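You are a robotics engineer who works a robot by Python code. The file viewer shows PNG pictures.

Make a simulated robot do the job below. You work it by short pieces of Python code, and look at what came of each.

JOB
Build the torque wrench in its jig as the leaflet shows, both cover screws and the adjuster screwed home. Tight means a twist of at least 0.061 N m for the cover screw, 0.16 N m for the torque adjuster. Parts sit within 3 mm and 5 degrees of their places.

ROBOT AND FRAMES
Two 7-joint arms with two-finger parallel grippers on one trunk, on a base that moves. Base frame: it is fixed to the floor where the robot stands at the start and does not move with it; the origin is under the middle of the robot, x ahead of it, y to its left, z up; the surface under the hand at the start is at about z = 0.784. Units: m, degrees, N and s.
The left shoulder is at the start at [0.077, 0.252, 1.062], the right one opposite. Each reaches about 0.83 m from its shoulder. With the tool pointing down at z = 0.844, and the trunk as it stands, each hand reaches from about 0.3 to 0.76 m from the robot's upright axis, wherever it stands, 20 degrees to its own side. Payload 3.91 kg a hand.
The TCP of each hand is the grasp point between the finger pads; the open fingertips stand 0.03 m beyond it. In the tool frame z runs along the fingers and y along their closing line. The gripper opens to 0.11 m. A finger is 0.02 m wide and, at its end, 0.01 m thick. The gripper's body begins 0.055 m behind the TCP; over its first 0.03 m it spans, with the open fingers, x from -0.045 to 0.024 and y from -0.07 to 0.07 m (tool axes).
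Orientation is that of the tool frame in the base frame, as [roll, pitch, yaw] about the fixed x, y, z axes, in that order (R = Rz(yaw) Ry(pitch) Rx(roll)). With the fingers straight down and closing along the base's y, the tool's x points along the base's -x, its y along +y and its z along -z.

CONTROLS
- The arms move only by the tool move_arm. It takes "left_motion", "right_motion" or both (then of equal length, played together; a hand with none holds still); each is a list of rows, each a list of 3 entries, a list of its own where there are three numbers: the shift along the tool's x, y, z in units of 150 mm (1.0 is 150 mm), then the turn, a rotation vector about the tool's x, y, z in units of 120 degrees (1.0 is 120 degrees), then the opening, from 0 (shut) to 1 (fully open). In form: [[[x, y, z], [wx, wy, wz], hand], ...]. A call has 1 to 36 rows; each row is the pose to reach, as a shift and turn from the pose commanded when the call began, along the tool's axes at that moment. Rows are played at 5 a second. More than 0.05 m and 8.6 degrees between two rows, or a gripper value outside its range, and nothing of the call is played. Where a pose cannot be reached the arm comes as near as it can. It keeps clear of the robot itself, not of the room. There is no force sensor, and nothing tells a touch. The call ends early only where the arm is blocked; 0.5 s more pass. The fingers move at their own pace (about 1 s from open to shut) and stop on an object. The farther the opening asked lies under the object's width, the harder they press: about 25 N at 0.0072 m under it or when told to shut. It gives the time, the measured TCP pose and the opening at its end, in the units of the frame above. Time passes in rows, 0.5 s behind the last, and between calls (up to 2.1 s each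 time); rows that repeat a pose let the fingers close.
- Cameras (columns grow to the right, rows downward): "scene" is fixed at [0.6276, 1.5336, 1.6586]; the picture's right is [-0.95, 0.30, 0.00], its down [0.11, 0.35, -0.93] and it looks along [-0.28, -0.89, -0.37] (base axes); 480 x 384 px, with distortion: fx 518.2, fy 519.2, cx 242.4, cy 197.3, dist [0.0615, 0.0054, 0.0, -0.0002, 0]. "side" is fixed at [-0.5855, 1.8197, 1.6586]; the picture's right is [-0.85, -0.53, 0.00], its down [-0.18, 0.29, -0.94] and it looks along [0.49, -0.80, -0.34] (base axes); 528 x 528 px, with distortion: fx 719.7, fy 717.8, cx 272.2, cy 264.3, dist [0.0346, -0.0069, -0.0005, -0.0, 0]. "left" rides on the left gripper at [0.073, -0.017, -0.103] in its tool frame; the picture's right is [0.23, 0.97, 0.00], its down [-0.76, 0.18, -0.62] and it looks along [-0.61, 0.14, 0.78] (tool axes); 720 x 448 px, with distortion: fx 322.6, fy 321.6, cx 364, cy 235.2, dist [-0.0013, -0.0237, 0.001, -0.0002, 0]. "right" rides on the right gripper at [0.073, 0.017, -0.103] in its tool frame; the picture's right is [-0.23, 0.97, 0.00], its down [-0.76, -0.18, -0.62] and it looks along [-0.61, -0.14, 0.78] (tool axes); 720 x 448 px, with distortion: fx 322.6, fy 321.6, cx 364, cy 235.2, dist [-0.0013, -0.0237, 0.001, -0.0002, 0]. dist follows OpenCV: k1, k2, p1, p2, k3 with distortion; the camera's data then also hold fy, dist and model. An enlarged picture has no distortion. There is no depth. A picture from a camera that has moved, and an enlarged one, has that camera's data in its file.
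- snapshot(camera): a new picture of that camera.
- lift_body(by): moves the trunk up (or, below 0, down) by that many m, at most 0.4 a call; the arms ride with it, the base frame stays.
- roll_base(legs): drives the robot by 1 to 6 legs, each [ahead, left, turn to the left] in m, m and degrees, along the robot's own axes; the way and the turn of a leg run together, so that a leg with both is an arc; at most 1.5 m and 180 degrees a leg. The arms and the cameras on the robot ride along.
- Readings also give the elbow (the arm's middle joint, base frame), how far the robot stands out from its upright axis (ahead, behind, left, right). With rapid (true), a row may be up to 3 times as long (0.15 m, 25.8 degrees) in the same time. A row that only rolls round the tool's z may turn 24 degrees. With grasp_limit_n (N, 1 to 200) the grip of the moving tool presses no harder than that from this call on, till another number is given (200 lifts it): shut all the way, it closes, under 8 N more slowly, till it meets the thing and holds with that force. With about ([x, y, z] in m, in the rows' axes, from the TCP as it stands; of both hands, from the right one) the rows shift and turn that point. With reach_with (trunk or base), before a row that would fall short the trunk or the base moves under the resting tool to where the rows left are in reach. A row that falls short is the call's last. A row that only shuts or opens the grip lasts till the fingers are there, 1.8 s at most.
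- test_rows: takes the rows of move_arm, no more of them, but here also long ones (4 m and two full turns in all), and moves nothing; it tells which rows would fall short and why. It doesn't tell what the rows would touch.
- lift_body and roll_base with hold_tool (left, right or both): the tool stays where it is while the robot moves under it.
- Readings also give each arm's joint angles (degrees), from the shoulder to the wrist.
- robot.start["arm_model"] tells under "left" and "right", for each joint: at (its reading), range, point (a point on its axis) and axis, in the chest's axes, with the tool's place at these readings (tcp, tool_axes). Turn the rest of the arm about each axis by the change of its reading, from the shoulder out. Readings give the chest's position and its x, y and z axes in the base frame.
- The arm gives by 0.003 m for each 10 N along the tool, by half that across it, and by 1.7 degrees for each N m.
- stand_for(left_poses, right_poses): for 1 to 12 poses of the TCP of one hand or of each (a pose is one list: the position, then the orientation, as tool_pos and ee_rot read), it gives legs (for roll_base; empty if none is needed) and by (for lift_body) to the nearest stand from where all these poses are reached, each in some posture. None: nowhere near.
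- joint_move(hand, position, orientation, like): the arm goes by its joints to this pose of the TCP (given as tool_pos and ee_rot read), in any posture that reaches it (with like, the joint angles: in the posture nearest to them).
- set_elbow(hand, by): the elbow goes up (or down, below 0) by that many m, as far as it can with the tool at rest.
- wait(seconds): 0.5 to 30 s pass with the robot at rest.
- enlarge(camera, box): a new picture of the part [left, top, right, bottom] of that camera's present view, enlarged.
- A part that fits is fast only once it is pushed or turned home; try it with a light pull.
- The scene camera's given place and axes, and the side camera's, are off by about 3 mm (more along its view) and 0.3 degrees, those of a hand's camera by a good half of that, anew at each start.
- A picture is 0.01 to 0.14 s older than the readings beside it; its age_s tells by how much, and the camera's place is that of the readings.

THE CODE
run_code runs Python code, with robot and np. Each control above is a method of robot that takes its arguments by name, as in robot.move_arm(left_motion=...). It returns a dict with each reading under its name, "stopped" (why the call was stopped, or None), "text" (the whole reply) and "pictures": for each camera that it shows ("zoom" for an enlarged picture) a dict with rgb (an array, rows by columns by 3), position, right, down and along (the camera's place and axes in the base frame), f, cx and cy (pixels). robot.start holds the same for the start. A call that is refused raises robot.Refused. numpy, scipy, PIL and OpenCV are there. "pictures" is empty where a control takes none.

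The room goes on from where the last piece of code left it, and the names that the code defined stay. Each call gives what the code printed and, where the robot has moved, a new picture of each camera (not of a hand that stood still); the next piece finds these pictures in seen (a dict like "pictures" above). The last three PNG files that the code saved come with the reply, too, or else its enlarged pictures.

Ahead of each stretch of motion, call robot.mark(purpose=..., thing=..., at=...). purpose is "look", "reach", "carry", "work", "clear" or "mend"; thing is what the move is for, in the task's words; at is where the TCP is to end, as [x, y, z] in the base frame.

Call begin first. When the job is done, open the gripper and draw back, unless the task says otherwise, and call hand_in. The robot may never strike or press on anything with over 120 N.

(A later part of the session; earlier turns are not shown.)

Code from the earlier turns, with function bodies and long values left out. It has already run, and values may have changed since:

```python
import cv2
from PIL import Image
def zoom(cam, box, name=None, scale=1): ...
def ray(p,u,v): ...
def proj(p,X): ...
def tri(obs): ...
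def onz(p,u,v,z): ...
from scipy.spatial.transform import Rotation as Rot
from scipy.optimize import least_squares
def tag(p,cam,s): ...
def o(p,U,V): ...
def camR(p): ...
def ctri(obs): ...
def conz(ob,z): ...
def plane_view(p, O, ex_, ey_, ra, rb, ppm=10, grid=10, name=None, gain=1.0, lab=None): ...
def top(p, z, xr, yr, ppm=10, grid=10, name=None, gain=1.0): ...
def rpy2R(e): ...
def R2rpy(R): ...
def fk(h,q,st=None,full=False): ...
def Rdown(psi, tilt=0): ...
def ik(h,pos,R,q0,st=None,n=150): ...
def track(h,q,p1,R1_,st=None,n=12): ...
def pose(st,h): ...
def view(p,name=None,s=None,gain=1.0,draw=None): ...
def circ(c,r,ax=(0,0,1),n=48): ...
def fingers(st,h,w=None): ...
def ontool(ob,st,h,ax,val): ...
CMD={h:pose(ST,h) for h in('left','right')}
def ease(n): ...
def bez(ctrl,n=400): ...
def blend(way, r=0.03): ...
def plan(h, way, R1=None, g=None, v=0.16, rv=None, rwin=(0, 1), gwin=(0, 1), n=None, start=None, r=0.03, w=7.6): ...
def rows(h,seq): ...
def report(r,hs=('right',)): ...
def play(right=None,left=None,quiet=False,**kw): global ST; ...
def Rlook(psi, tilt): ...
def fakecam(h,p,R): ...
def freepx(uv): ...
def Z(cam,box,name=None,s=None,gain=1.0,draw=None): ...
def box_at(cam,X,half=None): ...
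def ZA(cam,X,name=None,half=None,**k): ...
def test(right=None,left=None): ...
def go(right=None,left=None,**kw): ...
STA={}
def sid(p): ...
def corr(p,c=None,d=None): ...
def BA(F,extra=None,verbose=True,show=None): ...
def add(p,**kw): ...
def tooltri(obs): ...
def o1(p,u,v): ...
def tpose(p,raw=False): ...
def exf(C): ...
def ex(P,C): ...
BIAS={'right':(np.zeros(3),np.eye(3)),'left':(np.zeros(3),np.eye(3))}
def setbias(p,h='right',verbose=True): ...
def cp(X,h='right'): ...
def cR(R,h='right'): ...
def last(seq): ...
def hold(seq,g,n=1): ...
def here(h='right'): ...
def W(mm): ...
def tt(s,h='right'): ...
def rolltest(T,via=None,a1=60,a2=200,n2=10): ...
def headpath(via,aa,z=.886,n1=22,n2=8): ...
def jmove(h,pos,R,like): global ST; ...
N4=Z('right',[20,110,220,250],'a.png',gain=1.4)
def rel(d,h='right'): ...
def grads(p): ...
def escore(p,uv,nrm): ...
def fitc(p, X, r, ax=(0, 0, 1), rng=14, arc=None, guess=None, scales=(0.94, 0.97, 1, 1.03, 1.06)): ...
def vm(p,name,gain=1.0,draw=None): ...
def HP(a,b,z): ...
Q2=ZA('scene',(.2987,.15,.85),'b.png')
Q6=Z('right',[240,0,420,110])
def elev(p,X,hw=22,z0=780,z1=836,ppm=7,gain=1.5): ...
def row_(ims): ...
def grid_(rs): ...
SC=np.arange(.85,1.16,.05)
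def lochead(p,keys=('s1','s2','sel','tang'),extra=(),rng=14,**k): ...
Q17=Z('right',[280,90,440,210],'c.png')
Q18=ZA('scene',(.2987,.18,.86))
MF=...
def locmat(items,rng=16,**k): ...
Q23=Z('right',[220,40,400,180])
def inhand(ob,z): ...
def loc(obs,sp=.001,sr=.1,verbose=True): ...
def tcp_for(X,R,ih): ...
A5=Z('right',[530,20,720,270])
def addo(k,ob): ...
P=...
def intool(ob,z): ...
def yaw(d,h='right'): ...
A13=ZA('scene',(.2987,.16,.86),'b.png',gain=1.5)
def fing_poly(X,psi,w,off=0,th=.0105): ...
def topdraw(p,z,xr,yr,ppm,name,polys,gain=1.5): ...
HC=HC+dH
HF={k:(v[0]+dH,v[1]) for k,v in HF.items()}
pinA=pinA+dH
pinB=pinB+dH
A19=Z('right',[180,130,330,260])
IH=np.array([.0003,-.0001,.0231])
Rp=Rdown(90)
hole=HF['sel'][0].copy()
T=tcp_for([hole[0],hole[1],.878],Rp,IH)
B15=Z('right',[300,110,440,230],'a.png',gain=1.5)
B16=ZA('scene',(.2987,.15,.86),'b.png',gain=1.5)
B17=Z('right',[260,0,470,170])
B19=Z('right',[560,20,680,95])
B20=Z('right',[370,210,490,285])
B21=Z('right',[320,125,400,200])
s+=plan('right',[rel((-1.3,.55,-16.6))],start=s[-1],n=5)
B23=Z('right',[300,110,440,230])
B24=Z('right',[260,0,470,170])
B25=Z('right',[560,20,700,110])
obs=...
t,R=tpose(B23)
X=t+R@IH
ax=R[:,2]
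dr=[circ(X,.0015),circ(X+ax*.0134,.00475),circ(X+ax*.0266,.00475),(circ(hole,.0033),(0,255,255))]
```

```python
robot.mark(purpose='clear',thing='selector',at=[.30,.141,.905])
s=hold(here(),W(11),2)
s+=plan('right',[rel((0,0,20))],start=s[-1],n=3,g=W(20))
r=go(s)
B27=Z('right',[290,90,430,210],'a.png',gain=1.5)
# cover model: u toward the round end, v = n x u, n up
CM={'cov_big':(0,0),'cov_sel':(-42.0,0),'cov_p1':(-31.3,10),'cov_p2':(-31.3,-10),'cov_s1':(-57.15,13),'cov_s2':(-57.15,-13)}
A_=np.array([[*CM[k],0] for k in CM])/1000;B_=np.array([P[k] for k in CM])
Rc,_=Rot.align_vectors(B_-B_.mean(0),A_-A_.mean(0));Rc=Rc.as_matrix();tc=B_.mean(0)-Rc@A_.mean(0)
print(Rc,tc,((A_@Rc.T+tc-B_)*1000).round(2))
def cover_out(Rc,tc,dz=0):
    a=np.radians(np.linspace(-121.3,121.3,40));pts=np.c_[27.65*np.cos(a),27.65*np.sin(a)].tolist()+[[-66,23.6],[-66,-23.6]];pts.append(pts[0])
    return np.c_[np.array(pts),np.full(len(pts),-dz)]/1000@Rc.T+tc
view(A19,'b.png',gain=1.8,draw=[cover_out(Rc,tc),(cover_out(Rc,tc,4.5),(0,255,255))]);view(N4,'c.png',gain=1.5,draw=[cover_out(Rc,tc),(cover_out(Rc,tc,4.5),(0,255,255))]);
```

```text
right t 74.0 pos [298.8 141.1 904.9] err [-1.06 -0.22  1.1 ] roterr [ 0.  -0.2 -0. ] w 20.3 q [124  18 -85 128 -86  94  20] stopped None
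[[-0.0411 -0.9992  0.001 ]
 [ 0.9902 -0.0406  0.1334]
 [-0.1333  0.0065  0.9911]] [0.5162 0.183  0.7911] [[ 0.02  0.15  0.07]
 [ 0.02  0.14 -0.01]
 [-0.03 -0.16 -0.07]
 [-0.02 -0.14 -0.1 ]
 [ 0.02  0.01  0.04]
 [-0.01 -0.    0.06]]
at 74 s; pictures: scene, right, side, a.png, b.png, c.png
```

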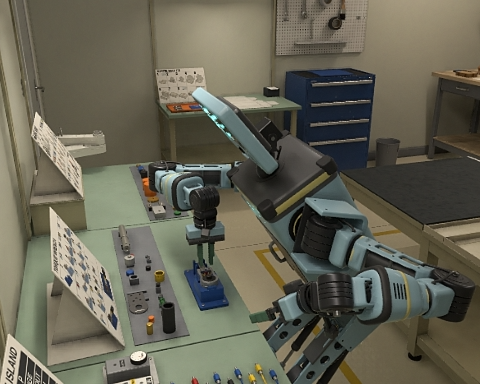

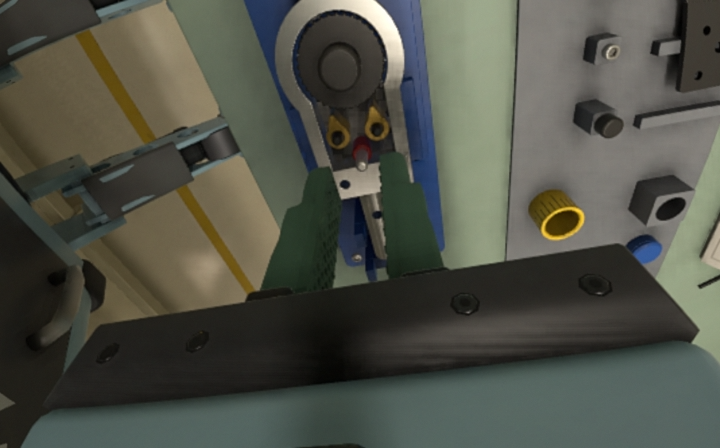

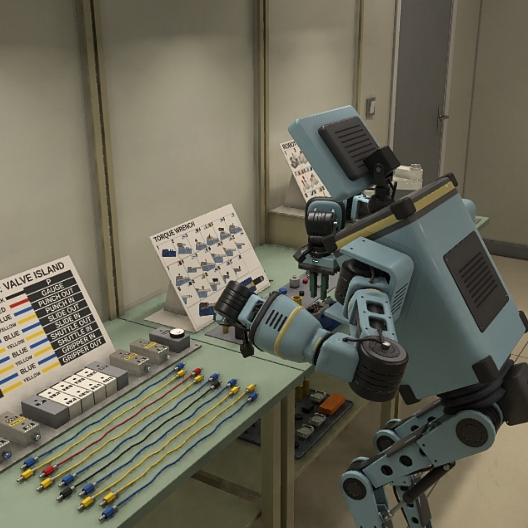

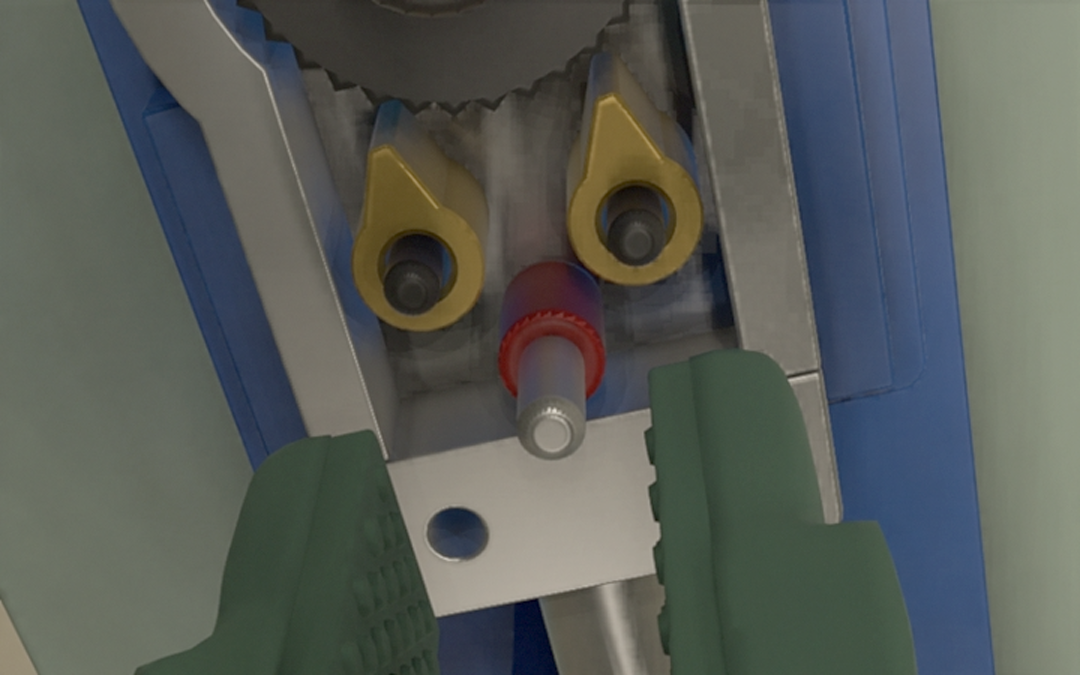

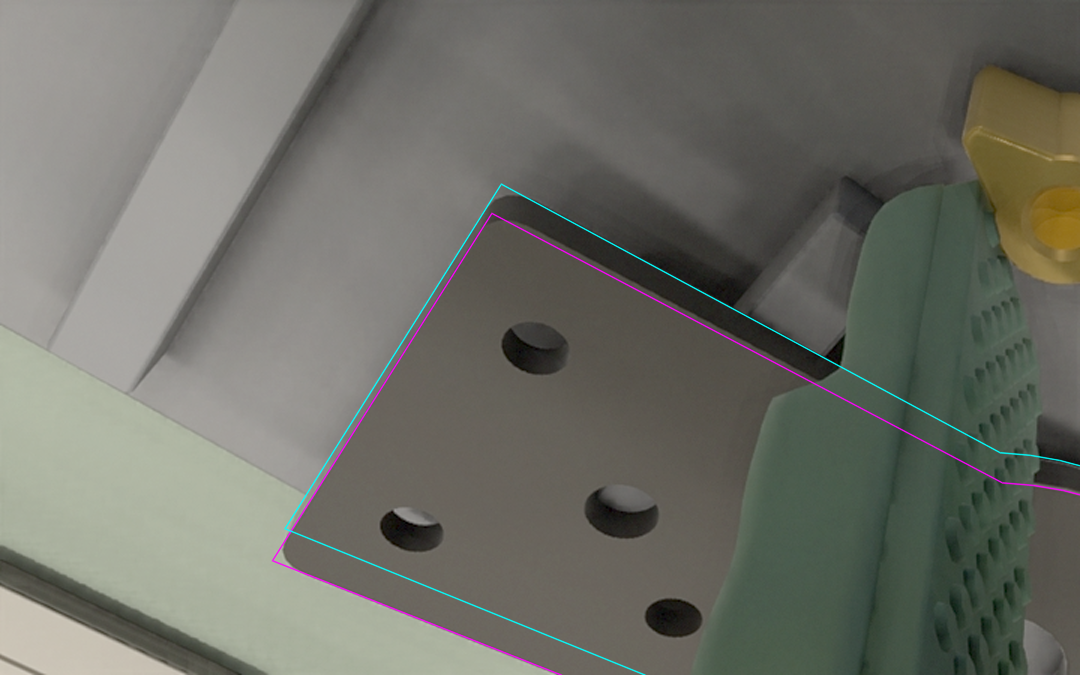

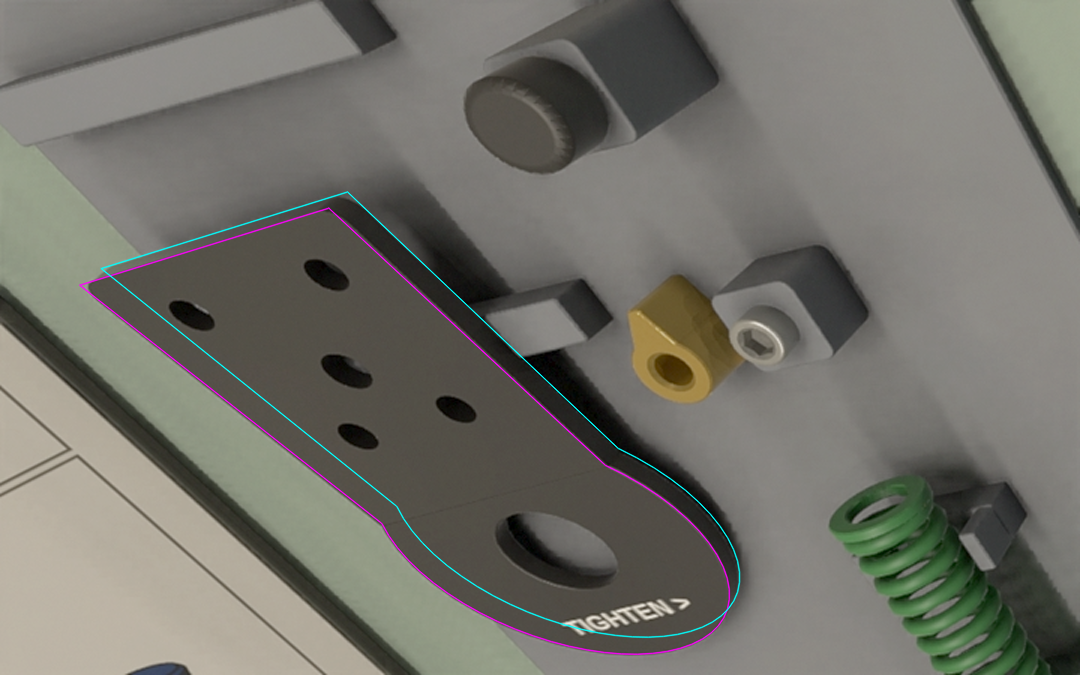

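```python
BIAS['right']=(np.array([-.0011,.0003,.0006]),np.eye(3))
Rg=Rc@np.diag([1,-1,-1]);G=tc+Rc@[-.053,0,.0252];nC=Rc[:,2];print(G)
robot.mark(purpose='reach',thing='cover',at=list(G))
s=plan('right',[rel((30,0,12)),cp(G+nC*.07),cp(G+nC*.025)],Rg,g=W(57),v=.17,r=.04,gwin=(.1,.8))
s+=plan('right',[cp(G+nC*.016)],start=s[-1],n=3)
r=go(s)
C5=Z('right',[250,30,490,230])
obs=[(tc+Rc@np.r_[CM[n],0]/1000,fitc(C5,P[n],MF.get(n,.0097),nC,rng=16)) for n in CM]
loc(obs);setbias(C5);vm(C5,'a.png',1.6)
```

```text
[0.5184 0.1339 0.8231]
right t 76.9 pos [520.  135.7 838.7] err [ 0.48 -0.05  0.32] roterr [-0.04 -0.08 -0.27] w 57.5 q [120  11 -92  79 -95  94 -24] stopped None
loc [-0.42  1.17 -1.27] [0.011 0.002 0.001] res px [-0.2  0.1 -0.2 -0.9  0.2  0.3  0.3  0.3 -0.2 -0.2 -0.  -0.1]
true [518.82 136.06 839.09] bias [-0.7   0.31  0.72] [ 0.05 -0.14 -0.2 ]
at 77 s; pictures: scene, right, side, a.png
```

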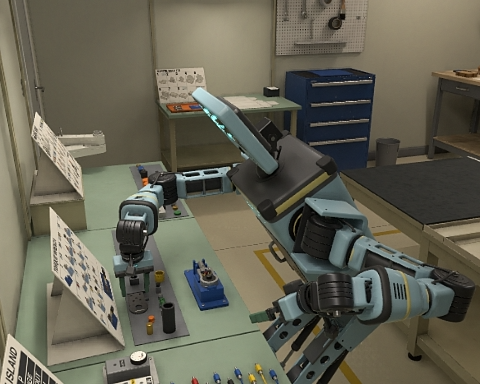

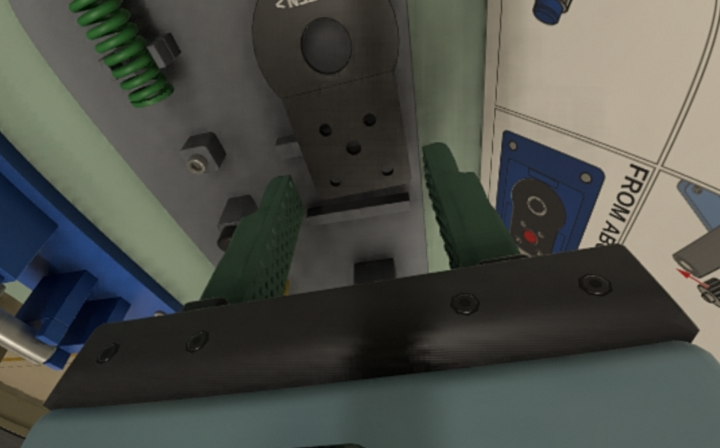

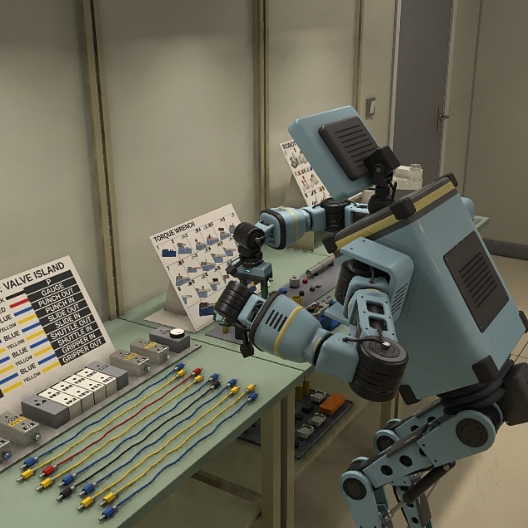

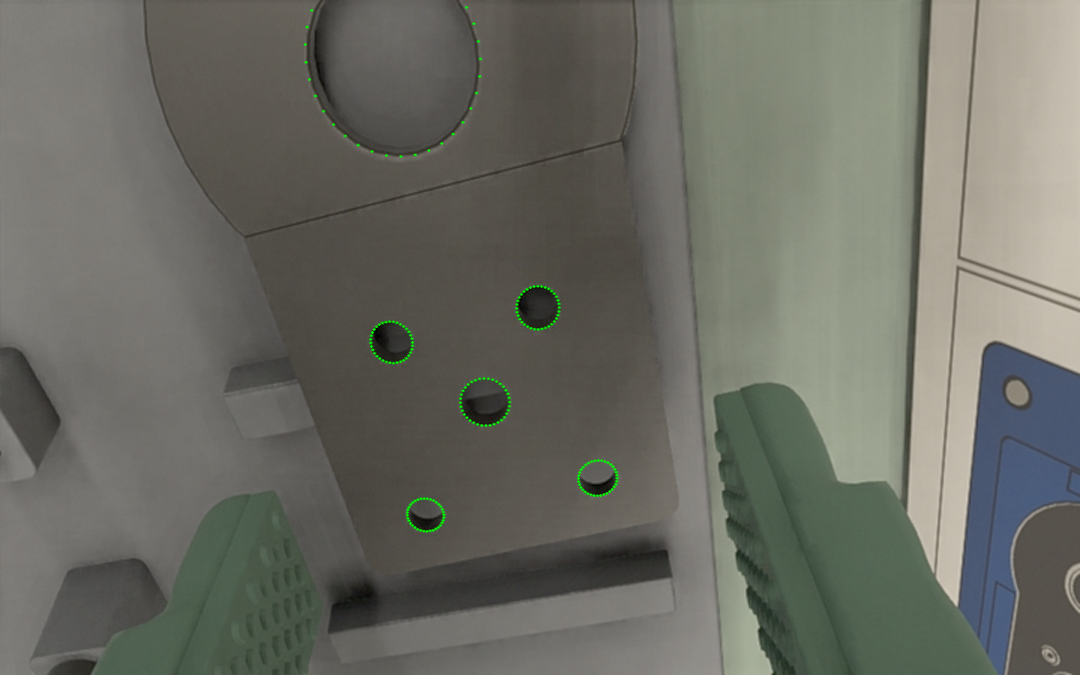

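```python
s=plan('right',[cp(G)],cR(Rg),v=.03,g=W(53))
s+=hold(s,W(53))+hold(s,0)
r=go(s)
def cover_in_hand(p,R0,t0,rng=14):
    t,R=tpose(p);Rw=R@R0;tw=t+R@t0
    obs=[(np.r_[CM[n],0]/1000,fitc(p,tw+Rw@np.r_[CM[n],0]/1000,MF.get(n,.0097),Rw[:,2],rng=rng)) for n in CM]
    q=corr(p)
    def res(d):
        Rk=R@Rot.from_rotvec(d[3:]).as_matrix()@R0;tk=t+R@(t0+d[:3])
        return np.concatenate([(proj(q,tk+Rk@X)-[u,v])/.5 for X,(_,u,v) in obs]+[d[:3]/.001,d[3:]/np.radians(1)])
    s=least_squares(res,np.full(6,1e-6),x_scale=1e-3,loss='soft_l1');d=s.x
    print('cover in hand',np.round((t0+d[:3])*1000,2),np.round(np.degrees(d[3:]),2),np.round(s.fun[:-6]*.5,1))
    return Rot.from_rotvec(d[3:]).as_matrix()@R0,t0+d[:3]
C6=Z('right',[230,0,490,230]);R0=np.diag([1.,-1,-1]);t0=np.array([.053,0,.0252])
Rh,th=cover_in_hand(C6,R0,t0);vm(C6,'a.png',1.6)
```

```text
right t 79.0 pos [519.5 133.1 823. ] err [ 0.39 -0.51  0.59] roterr [ 0.01 -0.22  0.04] w 47.8 q [118  11 -93  79 -96  93 -24] stopped None
cover in hand [53.24 -0.03 25.95] [ 0.38 -0.35  0.13] [-0.1 -0.4 -0.  -0.4  0.3  0.7  0.   0.6  0.  -0.2 -0.1  0. ]
at 79 s; pictures: scene, right, side, a.png
```

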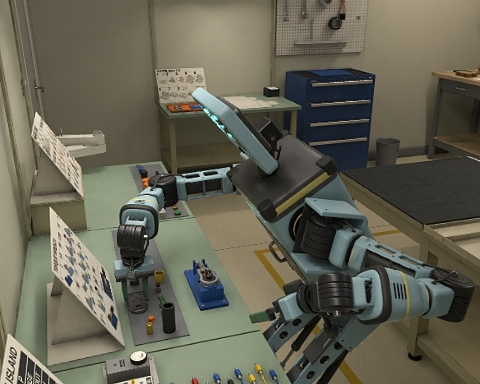

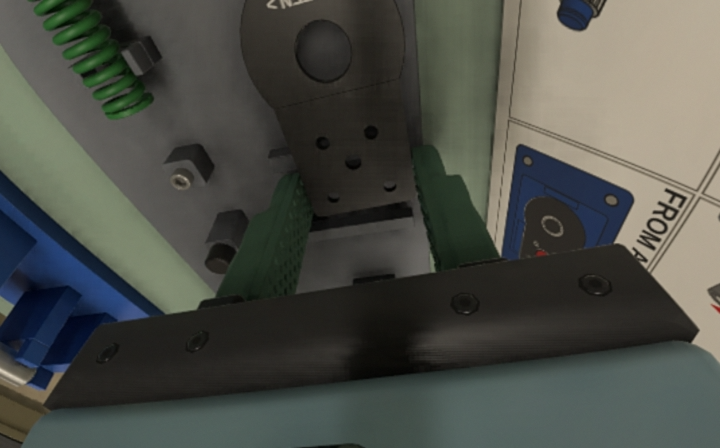

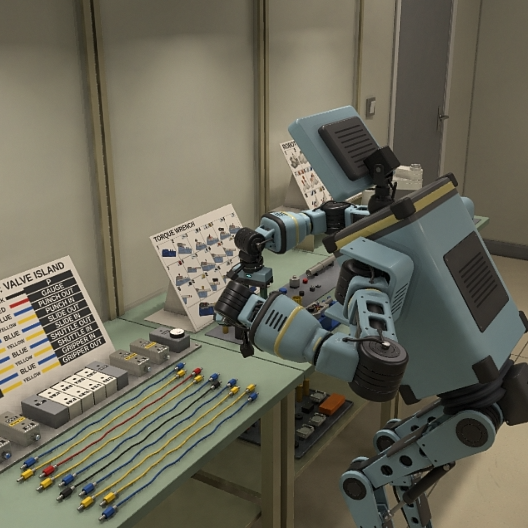

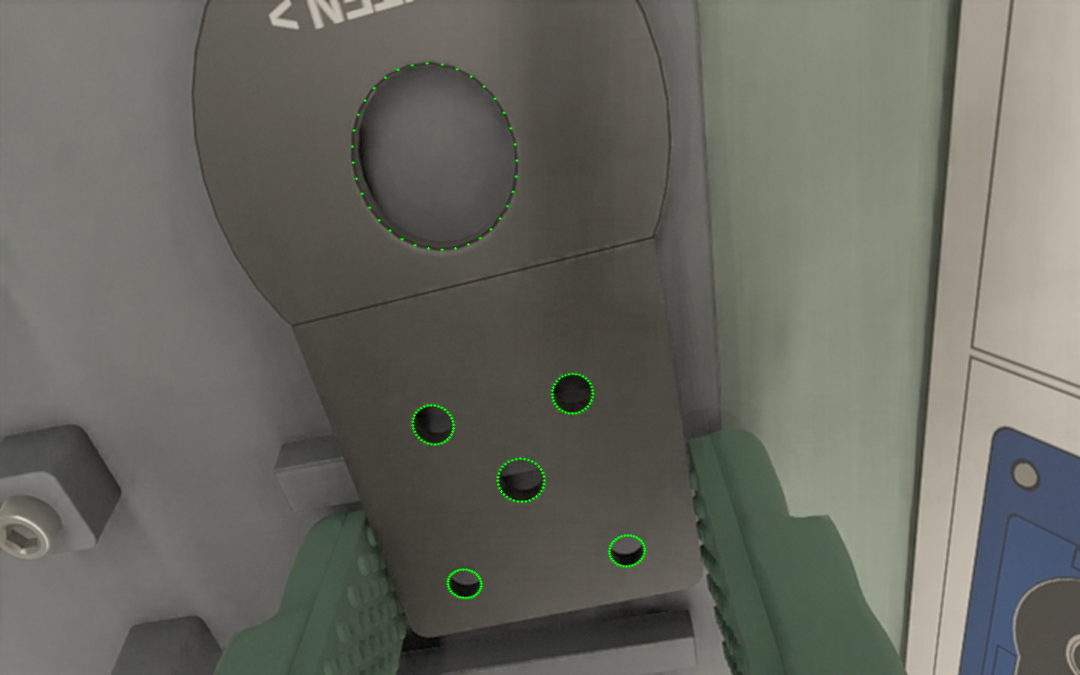

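```python
Rp=Rdown(90);T=tcp_for([HC[0],HC[1],.8705],Rp,th);print(T)
robot.mark(purpose='carry',thing='cover',at=list(T-[0,0,.0166]))
s=plan('right',[rel((0,3,15))],n=3)
s+=plan('right',[rel((0,3,85)),cp(T+[.02,0,.018]),cp(T+[0,0,.015]),cp(T+[0,0,.004])],Rp,start=s[-1],v=.13,r=.04,rwin=(.05,.6))
s+=plan('right',[cp(T)],start=s[-1],n=3)
r=go(s)
C7=Z('right',[230,0,490,230]);Rh,th=cover_in_hand(C7,Rh,th);vm(C7,'a.png',1.6)
C8=ZA('scene',(.2987,.16,.86),'b.png',gain=1.5);C9=Z('left',[220,60,340,150],'c.png',gain=1.3)
```

```text
[0.2998 0.1302 0.8964]
right t 83.0 pos [300.5 128.9 896.3] err [ 0.02 -0.95  0.57] roterr [-0.1 -0.1  0. ] w 47.8 q [122  21 -86 129 -87  93  18] stopped None
cover in hand [53.32 -0.   25.93] [-0.14  0.1   0.03] [-0.  -0.4 -0.1 -0.8  0.6  0.5 -0.3  0.4  0.2  0.1 -0.2  0. ]
at 83 s; pictures: scene, right, side, a.png, b.png, c.png
```

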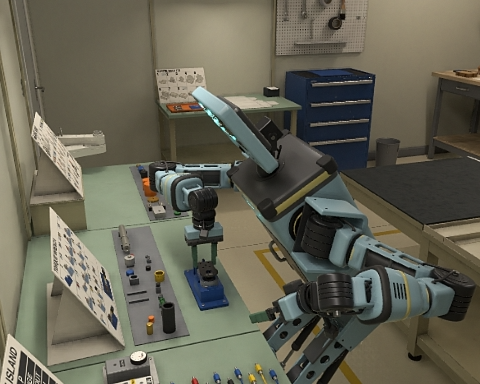

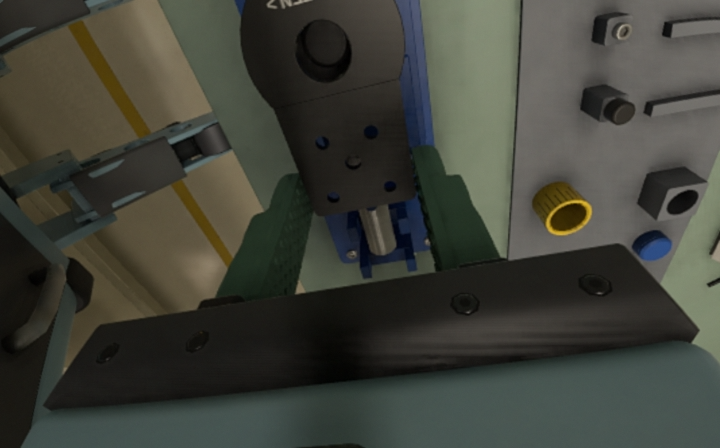

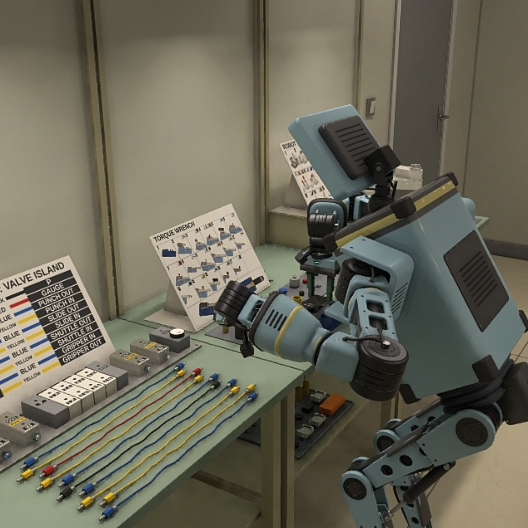

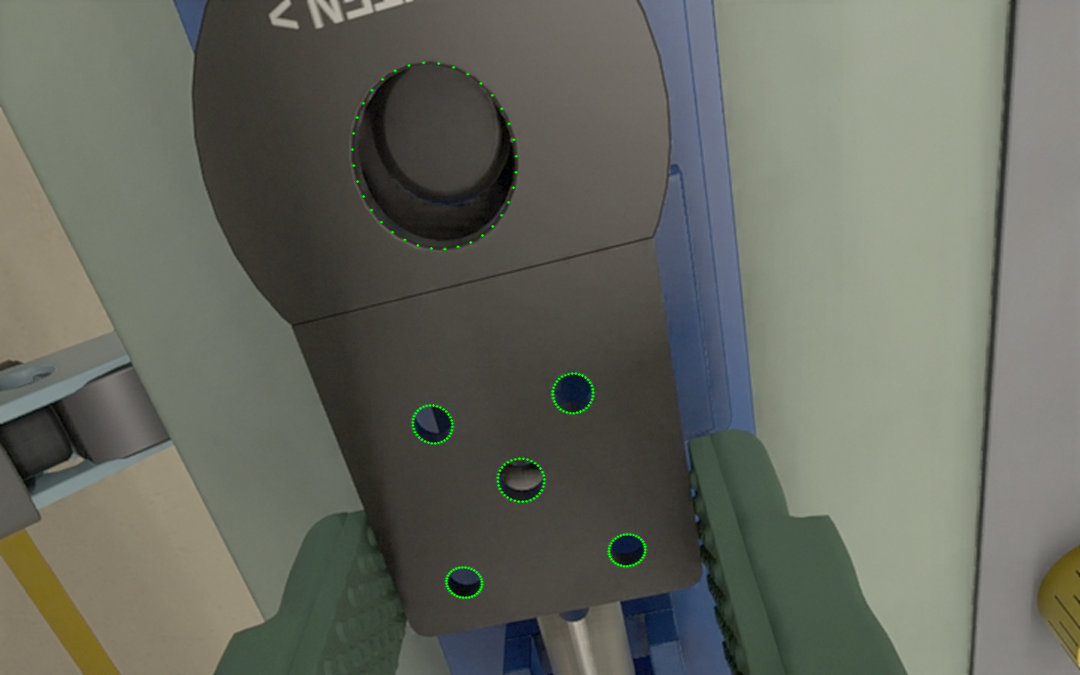

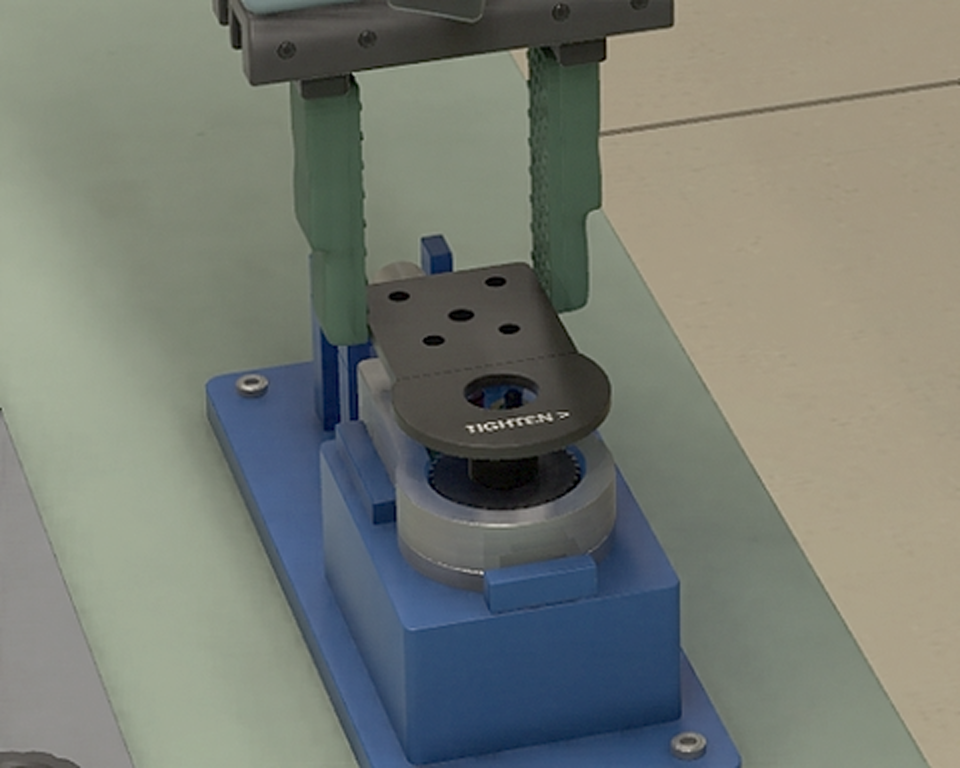

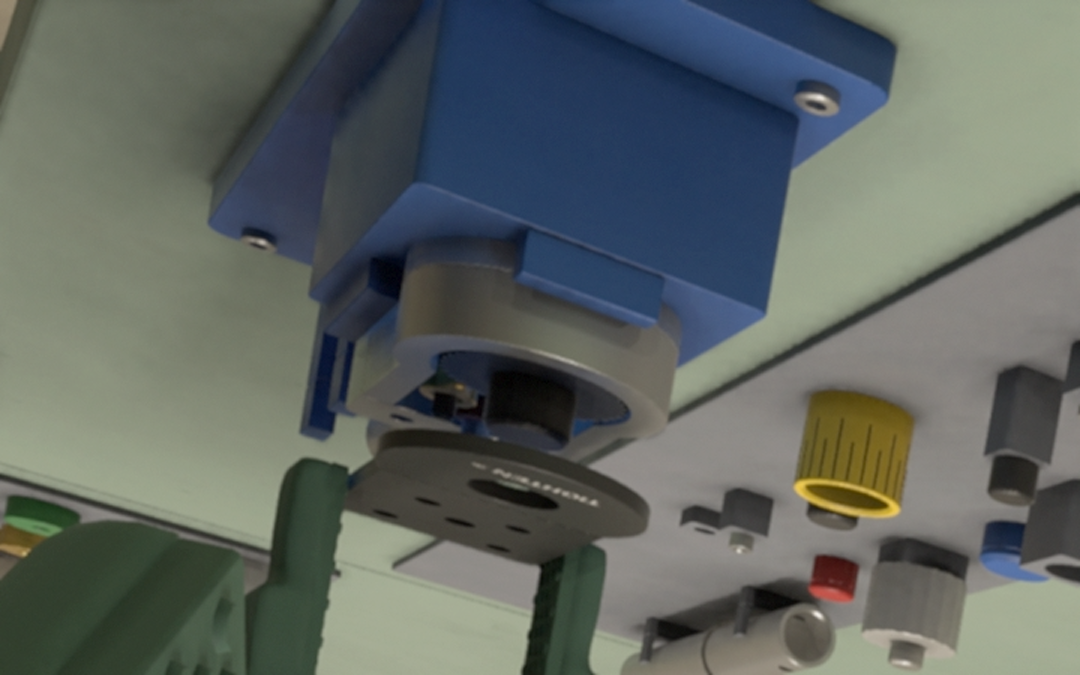

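```python
def tp_d(p,d):
    pos,R=tpose(p,True);piv=np.array(p['st'][p['cam']+'_tool_pos']);D=Rot.from_rotvec(d[3:]).as_matrix()
    return piv+D@(pos-piv)+d[:3],D@R
def loc2(obs,held=(),sp=.001,sr=.1,hs=.3):
    p0=obs[0][1][0]
    def res(d):
        t,R=tp_d(p0,d)
        return np.concatenate([(proj(corr(p,None,d),X)-[u,v])/1.0 for X,(p,u,v) in obs]+[(proj(corr(p),t+R@X)-[u,v])/hs for X,(p,u,v) in held]+[d[:3]/sp,d[3:]/np.radians(sr)])
    s=least_squares(res,np.full(6,1e-6),x_scale=1e-3,loss='soft_l1',f_scale=1.5);STA[sid(p0)]=s.x
    print('loc',np.round(s.x[:3]*1000,2),np.round(np.degrees(s.x[3:]),3),'res',np.round(s.fun[:-6],1))
C10=Z('right',[325,205,445,280]);C11=Z('right',[560,0,680,75]);C12=Z('right',[510,160,670,260])
obs=[(P['j_b4'],fitc(C10,P['j_b4'],.0023,scales=SC,rng=18)),(P['screw2'],fitc(C11,P['screw2'],.0036,rng=18))]
t,R=tpose(C7)
held=[]
for n in CM:
    if n=='cov_big':continue
    X=th+Rh@np.r_[CM[n],0]/1000;held.append((X,fitc(C8,t+R@X,MF[n],rng=6)))
loc2(obs,held);setbias(C7);t,R=tpose(C7)
Rw=R@Rh;tw=t+R@th;print('cover centre',tw*1000,'HC',HC*1000,'axes',np.degrees(Rot.from_matrix(Rw@Rot.from_euler('z',-90,degrees=True).as_matrix()).as_rotvec()))
for n,tg in(('cov_sel',hole),('cov_p1',pinA),('cov_p2',pinB)): print(n,((tw+Rw@np.r_[CM[n],0]/1000)-tg)*1000)
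# the head in the scene camera, before and now
for p in (Q2,Q18,A13,B16,C8): print(np.round(conz(fitc(p,HF['ring'][0],.02765,scales=(1,),arc=((0,1,0),.1),rng=5),HF['ring'][0][2])*1000,2))
vm(C10,'a.png',1.6);vm(C8,'b.png',1.5);vm(C12,'c.png',draw=[circ(P['ring'],.0152)])
```

```text
loc [ 0.42  0.05 -1.31] [ 0.251  0.159 -0.009] res [-0.2 -0.7 -0.5 -0.2  0.7  0.8 -0.2  0.   0.3  0.8 -0.1 -0.7  0.4  0.1]
true [299.81 128.35 896.91] bias [-0.67 -1.5   1.18] [0.22 0.09 0.12]
cover centre [299.653  181.7653 871.1833] HC [299.75 183.4  829.85] axes [-0.0199  0.338  -0.0453]
cov_sel [-0.1369 -1.5071 35.2533]
cov_p1 [-0.1216 -1.6268 17.7532]
cov_p2 [-0.1219 -1.6426 17.6352]
[299.26 183.47 849.81]
[299.13 183.51 849.81]
[299.93 184.3  849.81]
[299.99 184.29 849.81]
[299.57 184.42 849.81]
at 83 s; pictures: a.png, b.png, c.png
```

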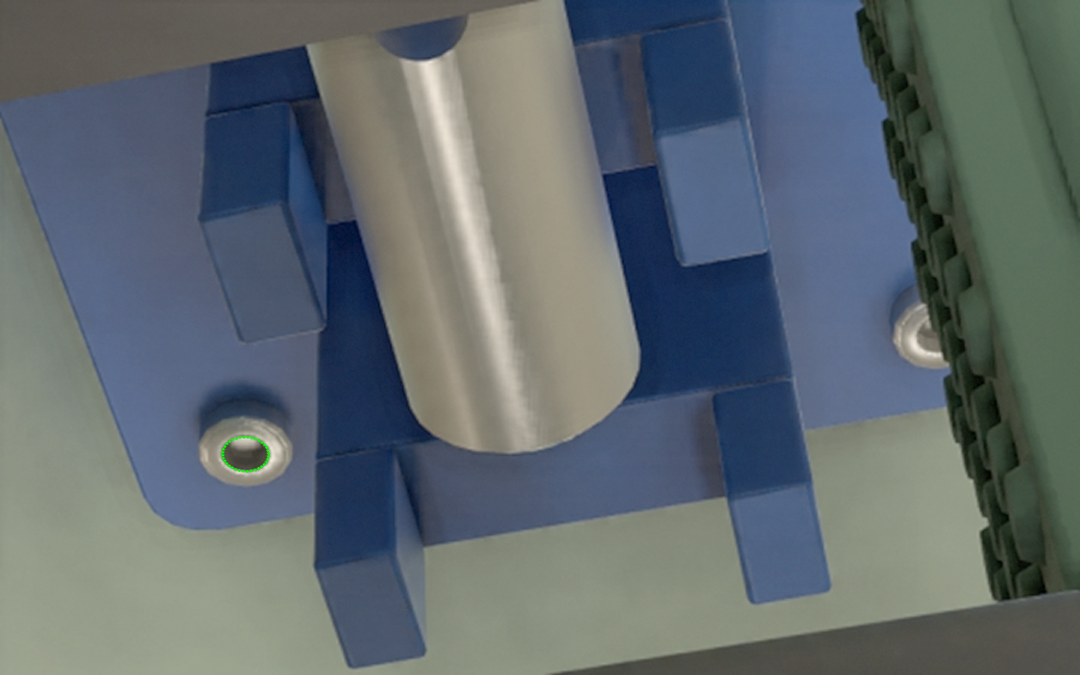

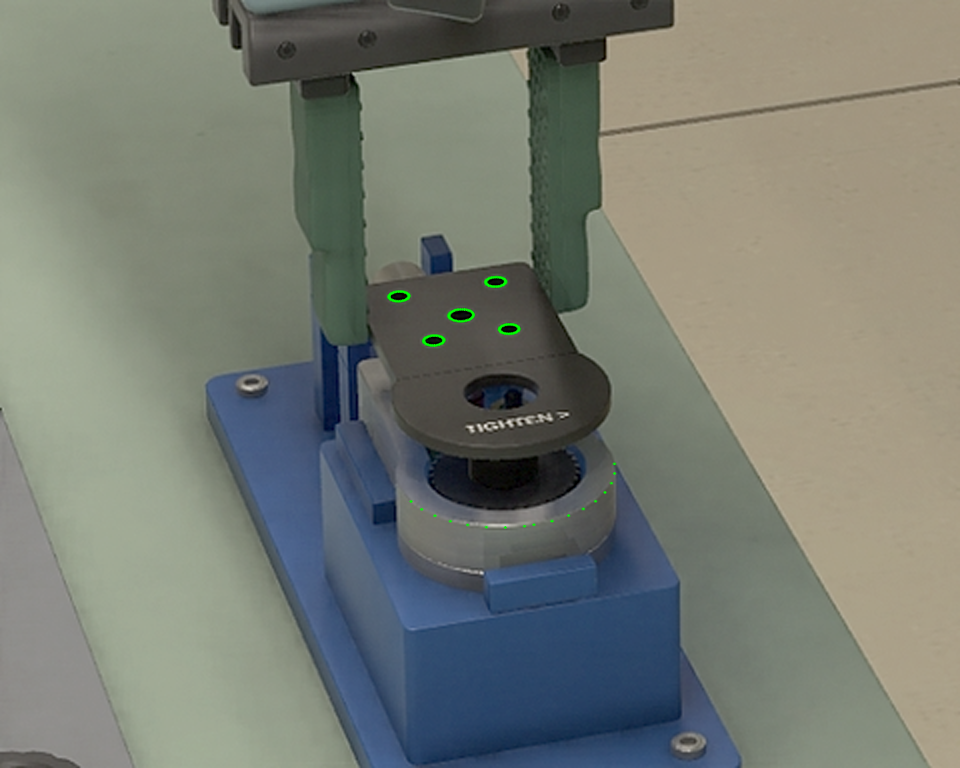

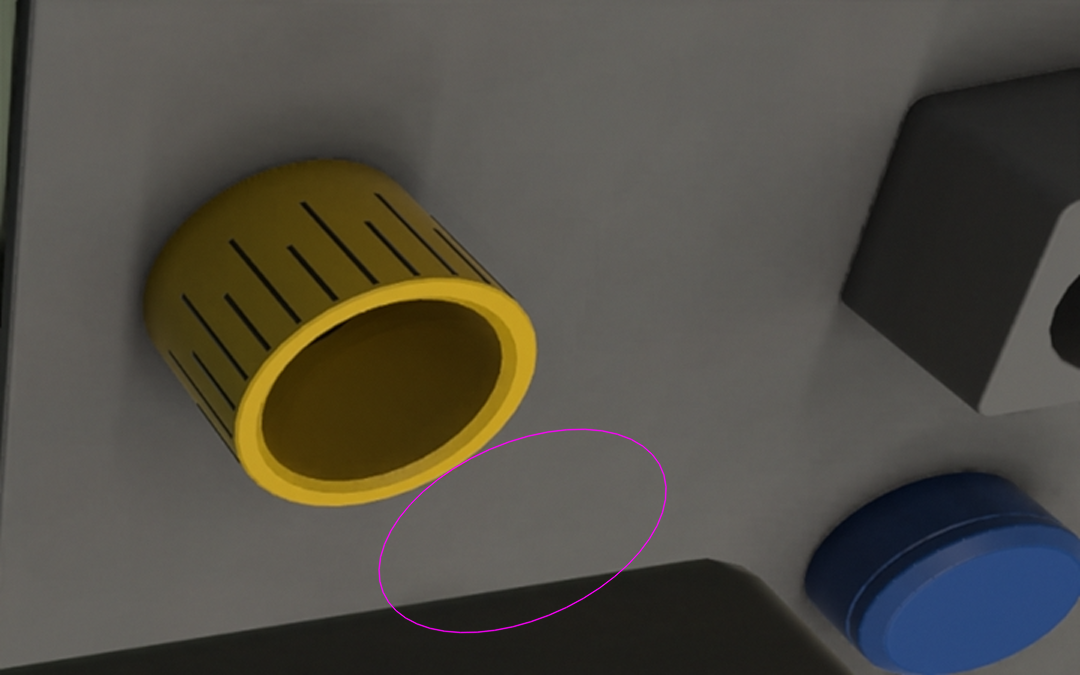

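```python
print(P['ring'])
dr=[circ(P['ring'],.0152)]
now=ZA('scene',(.44,.02,.80))
ims=[cv2.resize(view(p,draw=dr,s=1),(540,338)) for p in (Q6,Q17,Q23,A5)]
Image.fromarray(grid_([row_(ims[:2]),row_(ims[2:])])).save('a.png')
view(now,'b.png',draw=dr)
print(conz(o(C12,385,392),.8098))
```

```text
[0.4481 0.0115 0.8098]
[0.4297 0.0363 0.8098]
at 83 s; pictures: a.png, b.png
```

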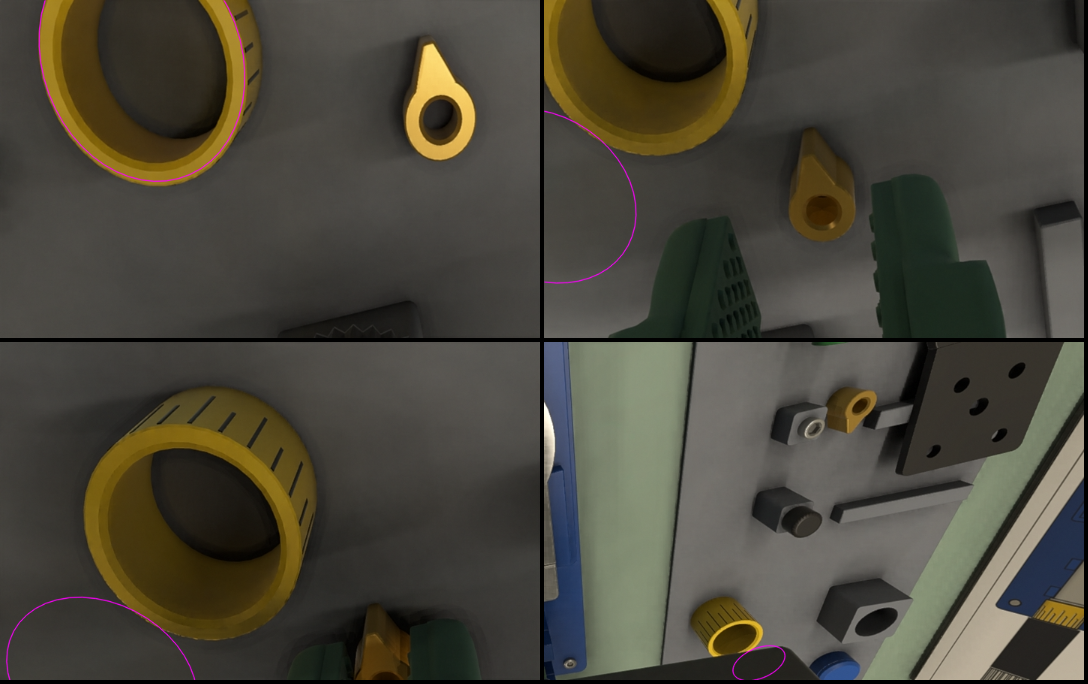

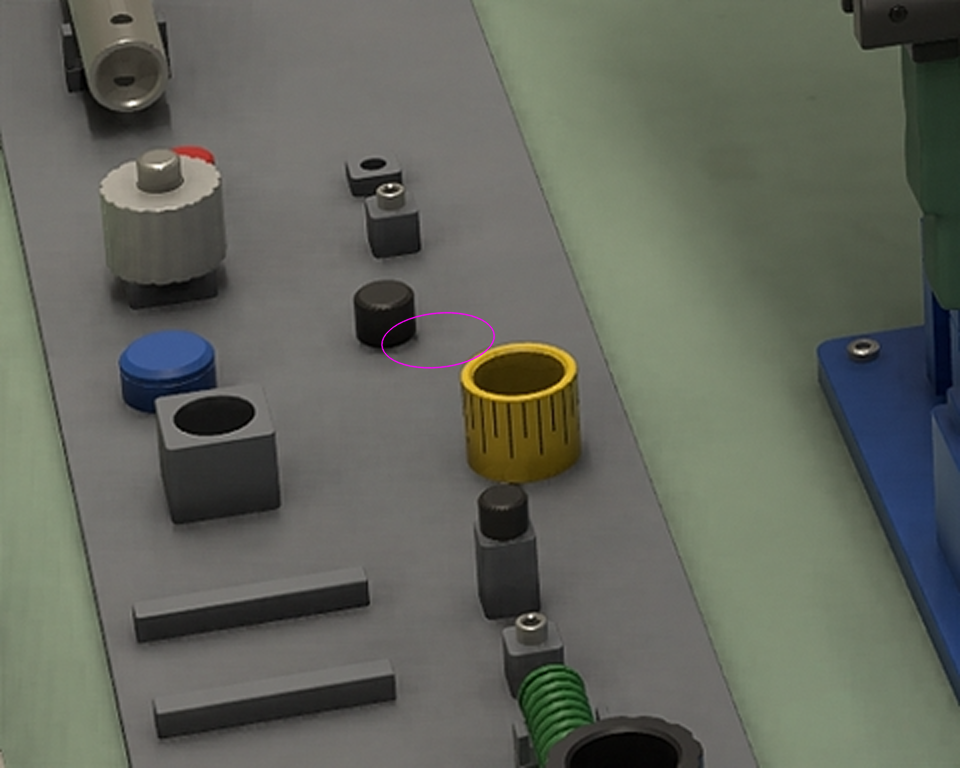

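```python
P['ring']=np.array([.4297,.0363,.8098])
C13=Z('right',[320,140,420,220])
obs2=obs+[(HF['tang'][0],fitc(C13,*HF['tang'],arc=((0,-1,0),.15),rng=12)),(P['ring'],fitc(C12,P['ring'],.0152,scales=(1,),rng=10))][:1]
loc2(obs2,held);setbias(C7);t,R=tpose(C7)
Rw=R@Rh;tw=t+R@th;print('cover centre',tw*1000,'HC',HC*1000,'axes',np.degrees(Rot.from_matrix(Rw@Rot.from_euler('z',-90,degrees=True).as_matrix()).as_rotvec()))
# the selector's tip as left standing
o27=[(HF['s2'][0],fitc(B27,*HF['s2'])),(pinA,o(B27,411,289)),(pinB,o(B27,636,241))];loc(o27)
seltop=conz(o(B27,551,435),.8623);print(seltop*1000)
vm(C13,'a.png',1.8,draw=[circ(seltop,.0015),circ(seltop-[0,0,.0012],.003),(circ(*HF['tang']),(0,255,255))])
C14=Z('right',[270,0,390,100],'b.png',gain=2,draw=[circ(HC+[0,0,.029],.0075)])
```

```text
loc [ 0.51  0.19 -1.29] [ 0.222  0.182 -0.035] res [ 0.  -0.6 -0.9  0.3  1.4 -3.2  0.4  1.2 -0.5  0.5 -0.1  1.2 -0.3 -0.4  0.1  0.5]
true [299.89 128.49 896.93] bias [-0.59 -1.36  1.19] [0.19 0.11 0.09]
cover centre [299.7528 181.8912 871.1706] HC [299.75 183.4  829.85] axes [-0.0495  0.3604 -0.071 ]
loc [-0.34  0.45 -0.05] [ 0.016  0.009 -0.015] res px [-1.  -0.7 -0.   1.3  0.8 -0.5]
[299.5171 140.37   862.3   ]
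at 83 s; pictures: a.png, b.png
```

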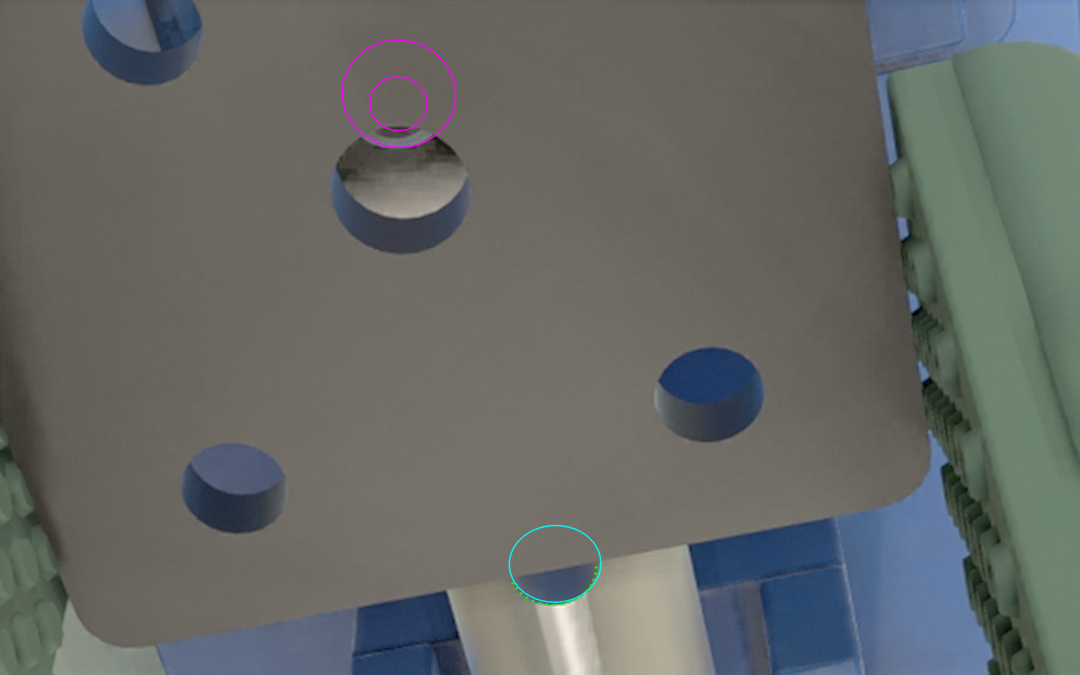

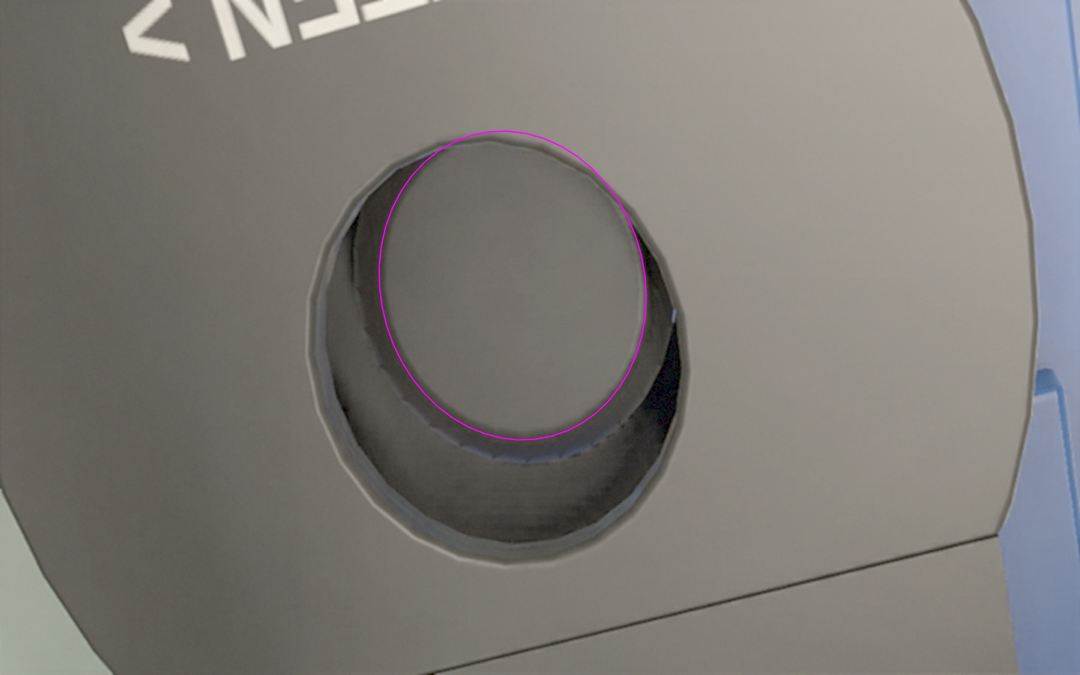

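```python
s=plan('right',[rel((-.05,1.0,-3.5))],Rot.from_euler('y',-.25,degrees=True).as_matrix()@CMD['right'][1],n=2)
s+=plan('right',[rel((-.1,1.25,-11.5))],start=s[-1],n=4)
r=go(s)
def cover_check():
    a=Z('right',[230,0,490,230]);b=ZA('scene',(.2987,.16,.86));c=Z('right',[325,205,445,280]);d=Z('right',[570,0,690,75])
    R1_,t1_=cover_in_hand(a,Rh,th)
    obs=[(P['j_b4'],fitc(c,P['j_b4'],.0023,scales=SC,rng=18)),(P['screw2'],fitc(d,P['screw2'],.0036,rng=18))]
    t,R=tpose(a);held=[]
    for n in CM:
        if n=='cov_big':continue
        X=t1_+R1_@np.r_[CM[n],0]/1000;held.append((X,fitc(b,t+R@X,MF[n],rng=6)))
    loc2(obs,held);setbias(a);t,R=tpose(a)
    Rw=R@R1_;tw=t+R@t1_;print('cover centre',tw*1000,'HC',HC*1000,'axes',np.degrees(Rot.from_matrix(Rw@Rot.from_euler('z',-90,degrees=True).as_matrix()).as_rotvec()))
    vm(a,'a.png',1.6);vm(b,'b.png',1.5);return a,b
a,b=cover_check();C15=Z('right',[300,110,420,185],'c.png',gain=1.8)
```

```text
right t 84.5 pos [300.5 130.2 885.4] err [ 0.12 -0.9   1.17] roterr [-0.1   0.15 -0.  ] w 47.8 q [121  20 -87 129 -89  93  19] stopped None
cover in hand [53.24 -0.05 25.85] [1.08 0.66 0.02] [-0.  -0.  -0.1 -6.6  0.4  0.6 -0.2 -0.2 -0.1 -0.2  0.2  5.8]
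loc [ 0.97 -0.06  0.18] [ 0.34   0.163 -0.054] res [-0.5 -0.9 -0.6 -0.3  0.3 14.7  0.2 -1.6  0.2  0.8  0.1 -1.2  0.8  2.1]
true [299.53 130.32 885.64] bias [-0.85 -0.78  1.4 ] [0.36 0.36 0.15]
cover centre [299.2849 183.7227 860.1247] HC [299.75 183.4  829.85] axes [ 0.7834  1.4354 -0.0252]
at 84 s; pictures: scene, right, side, a.png, b.png, c.png
```

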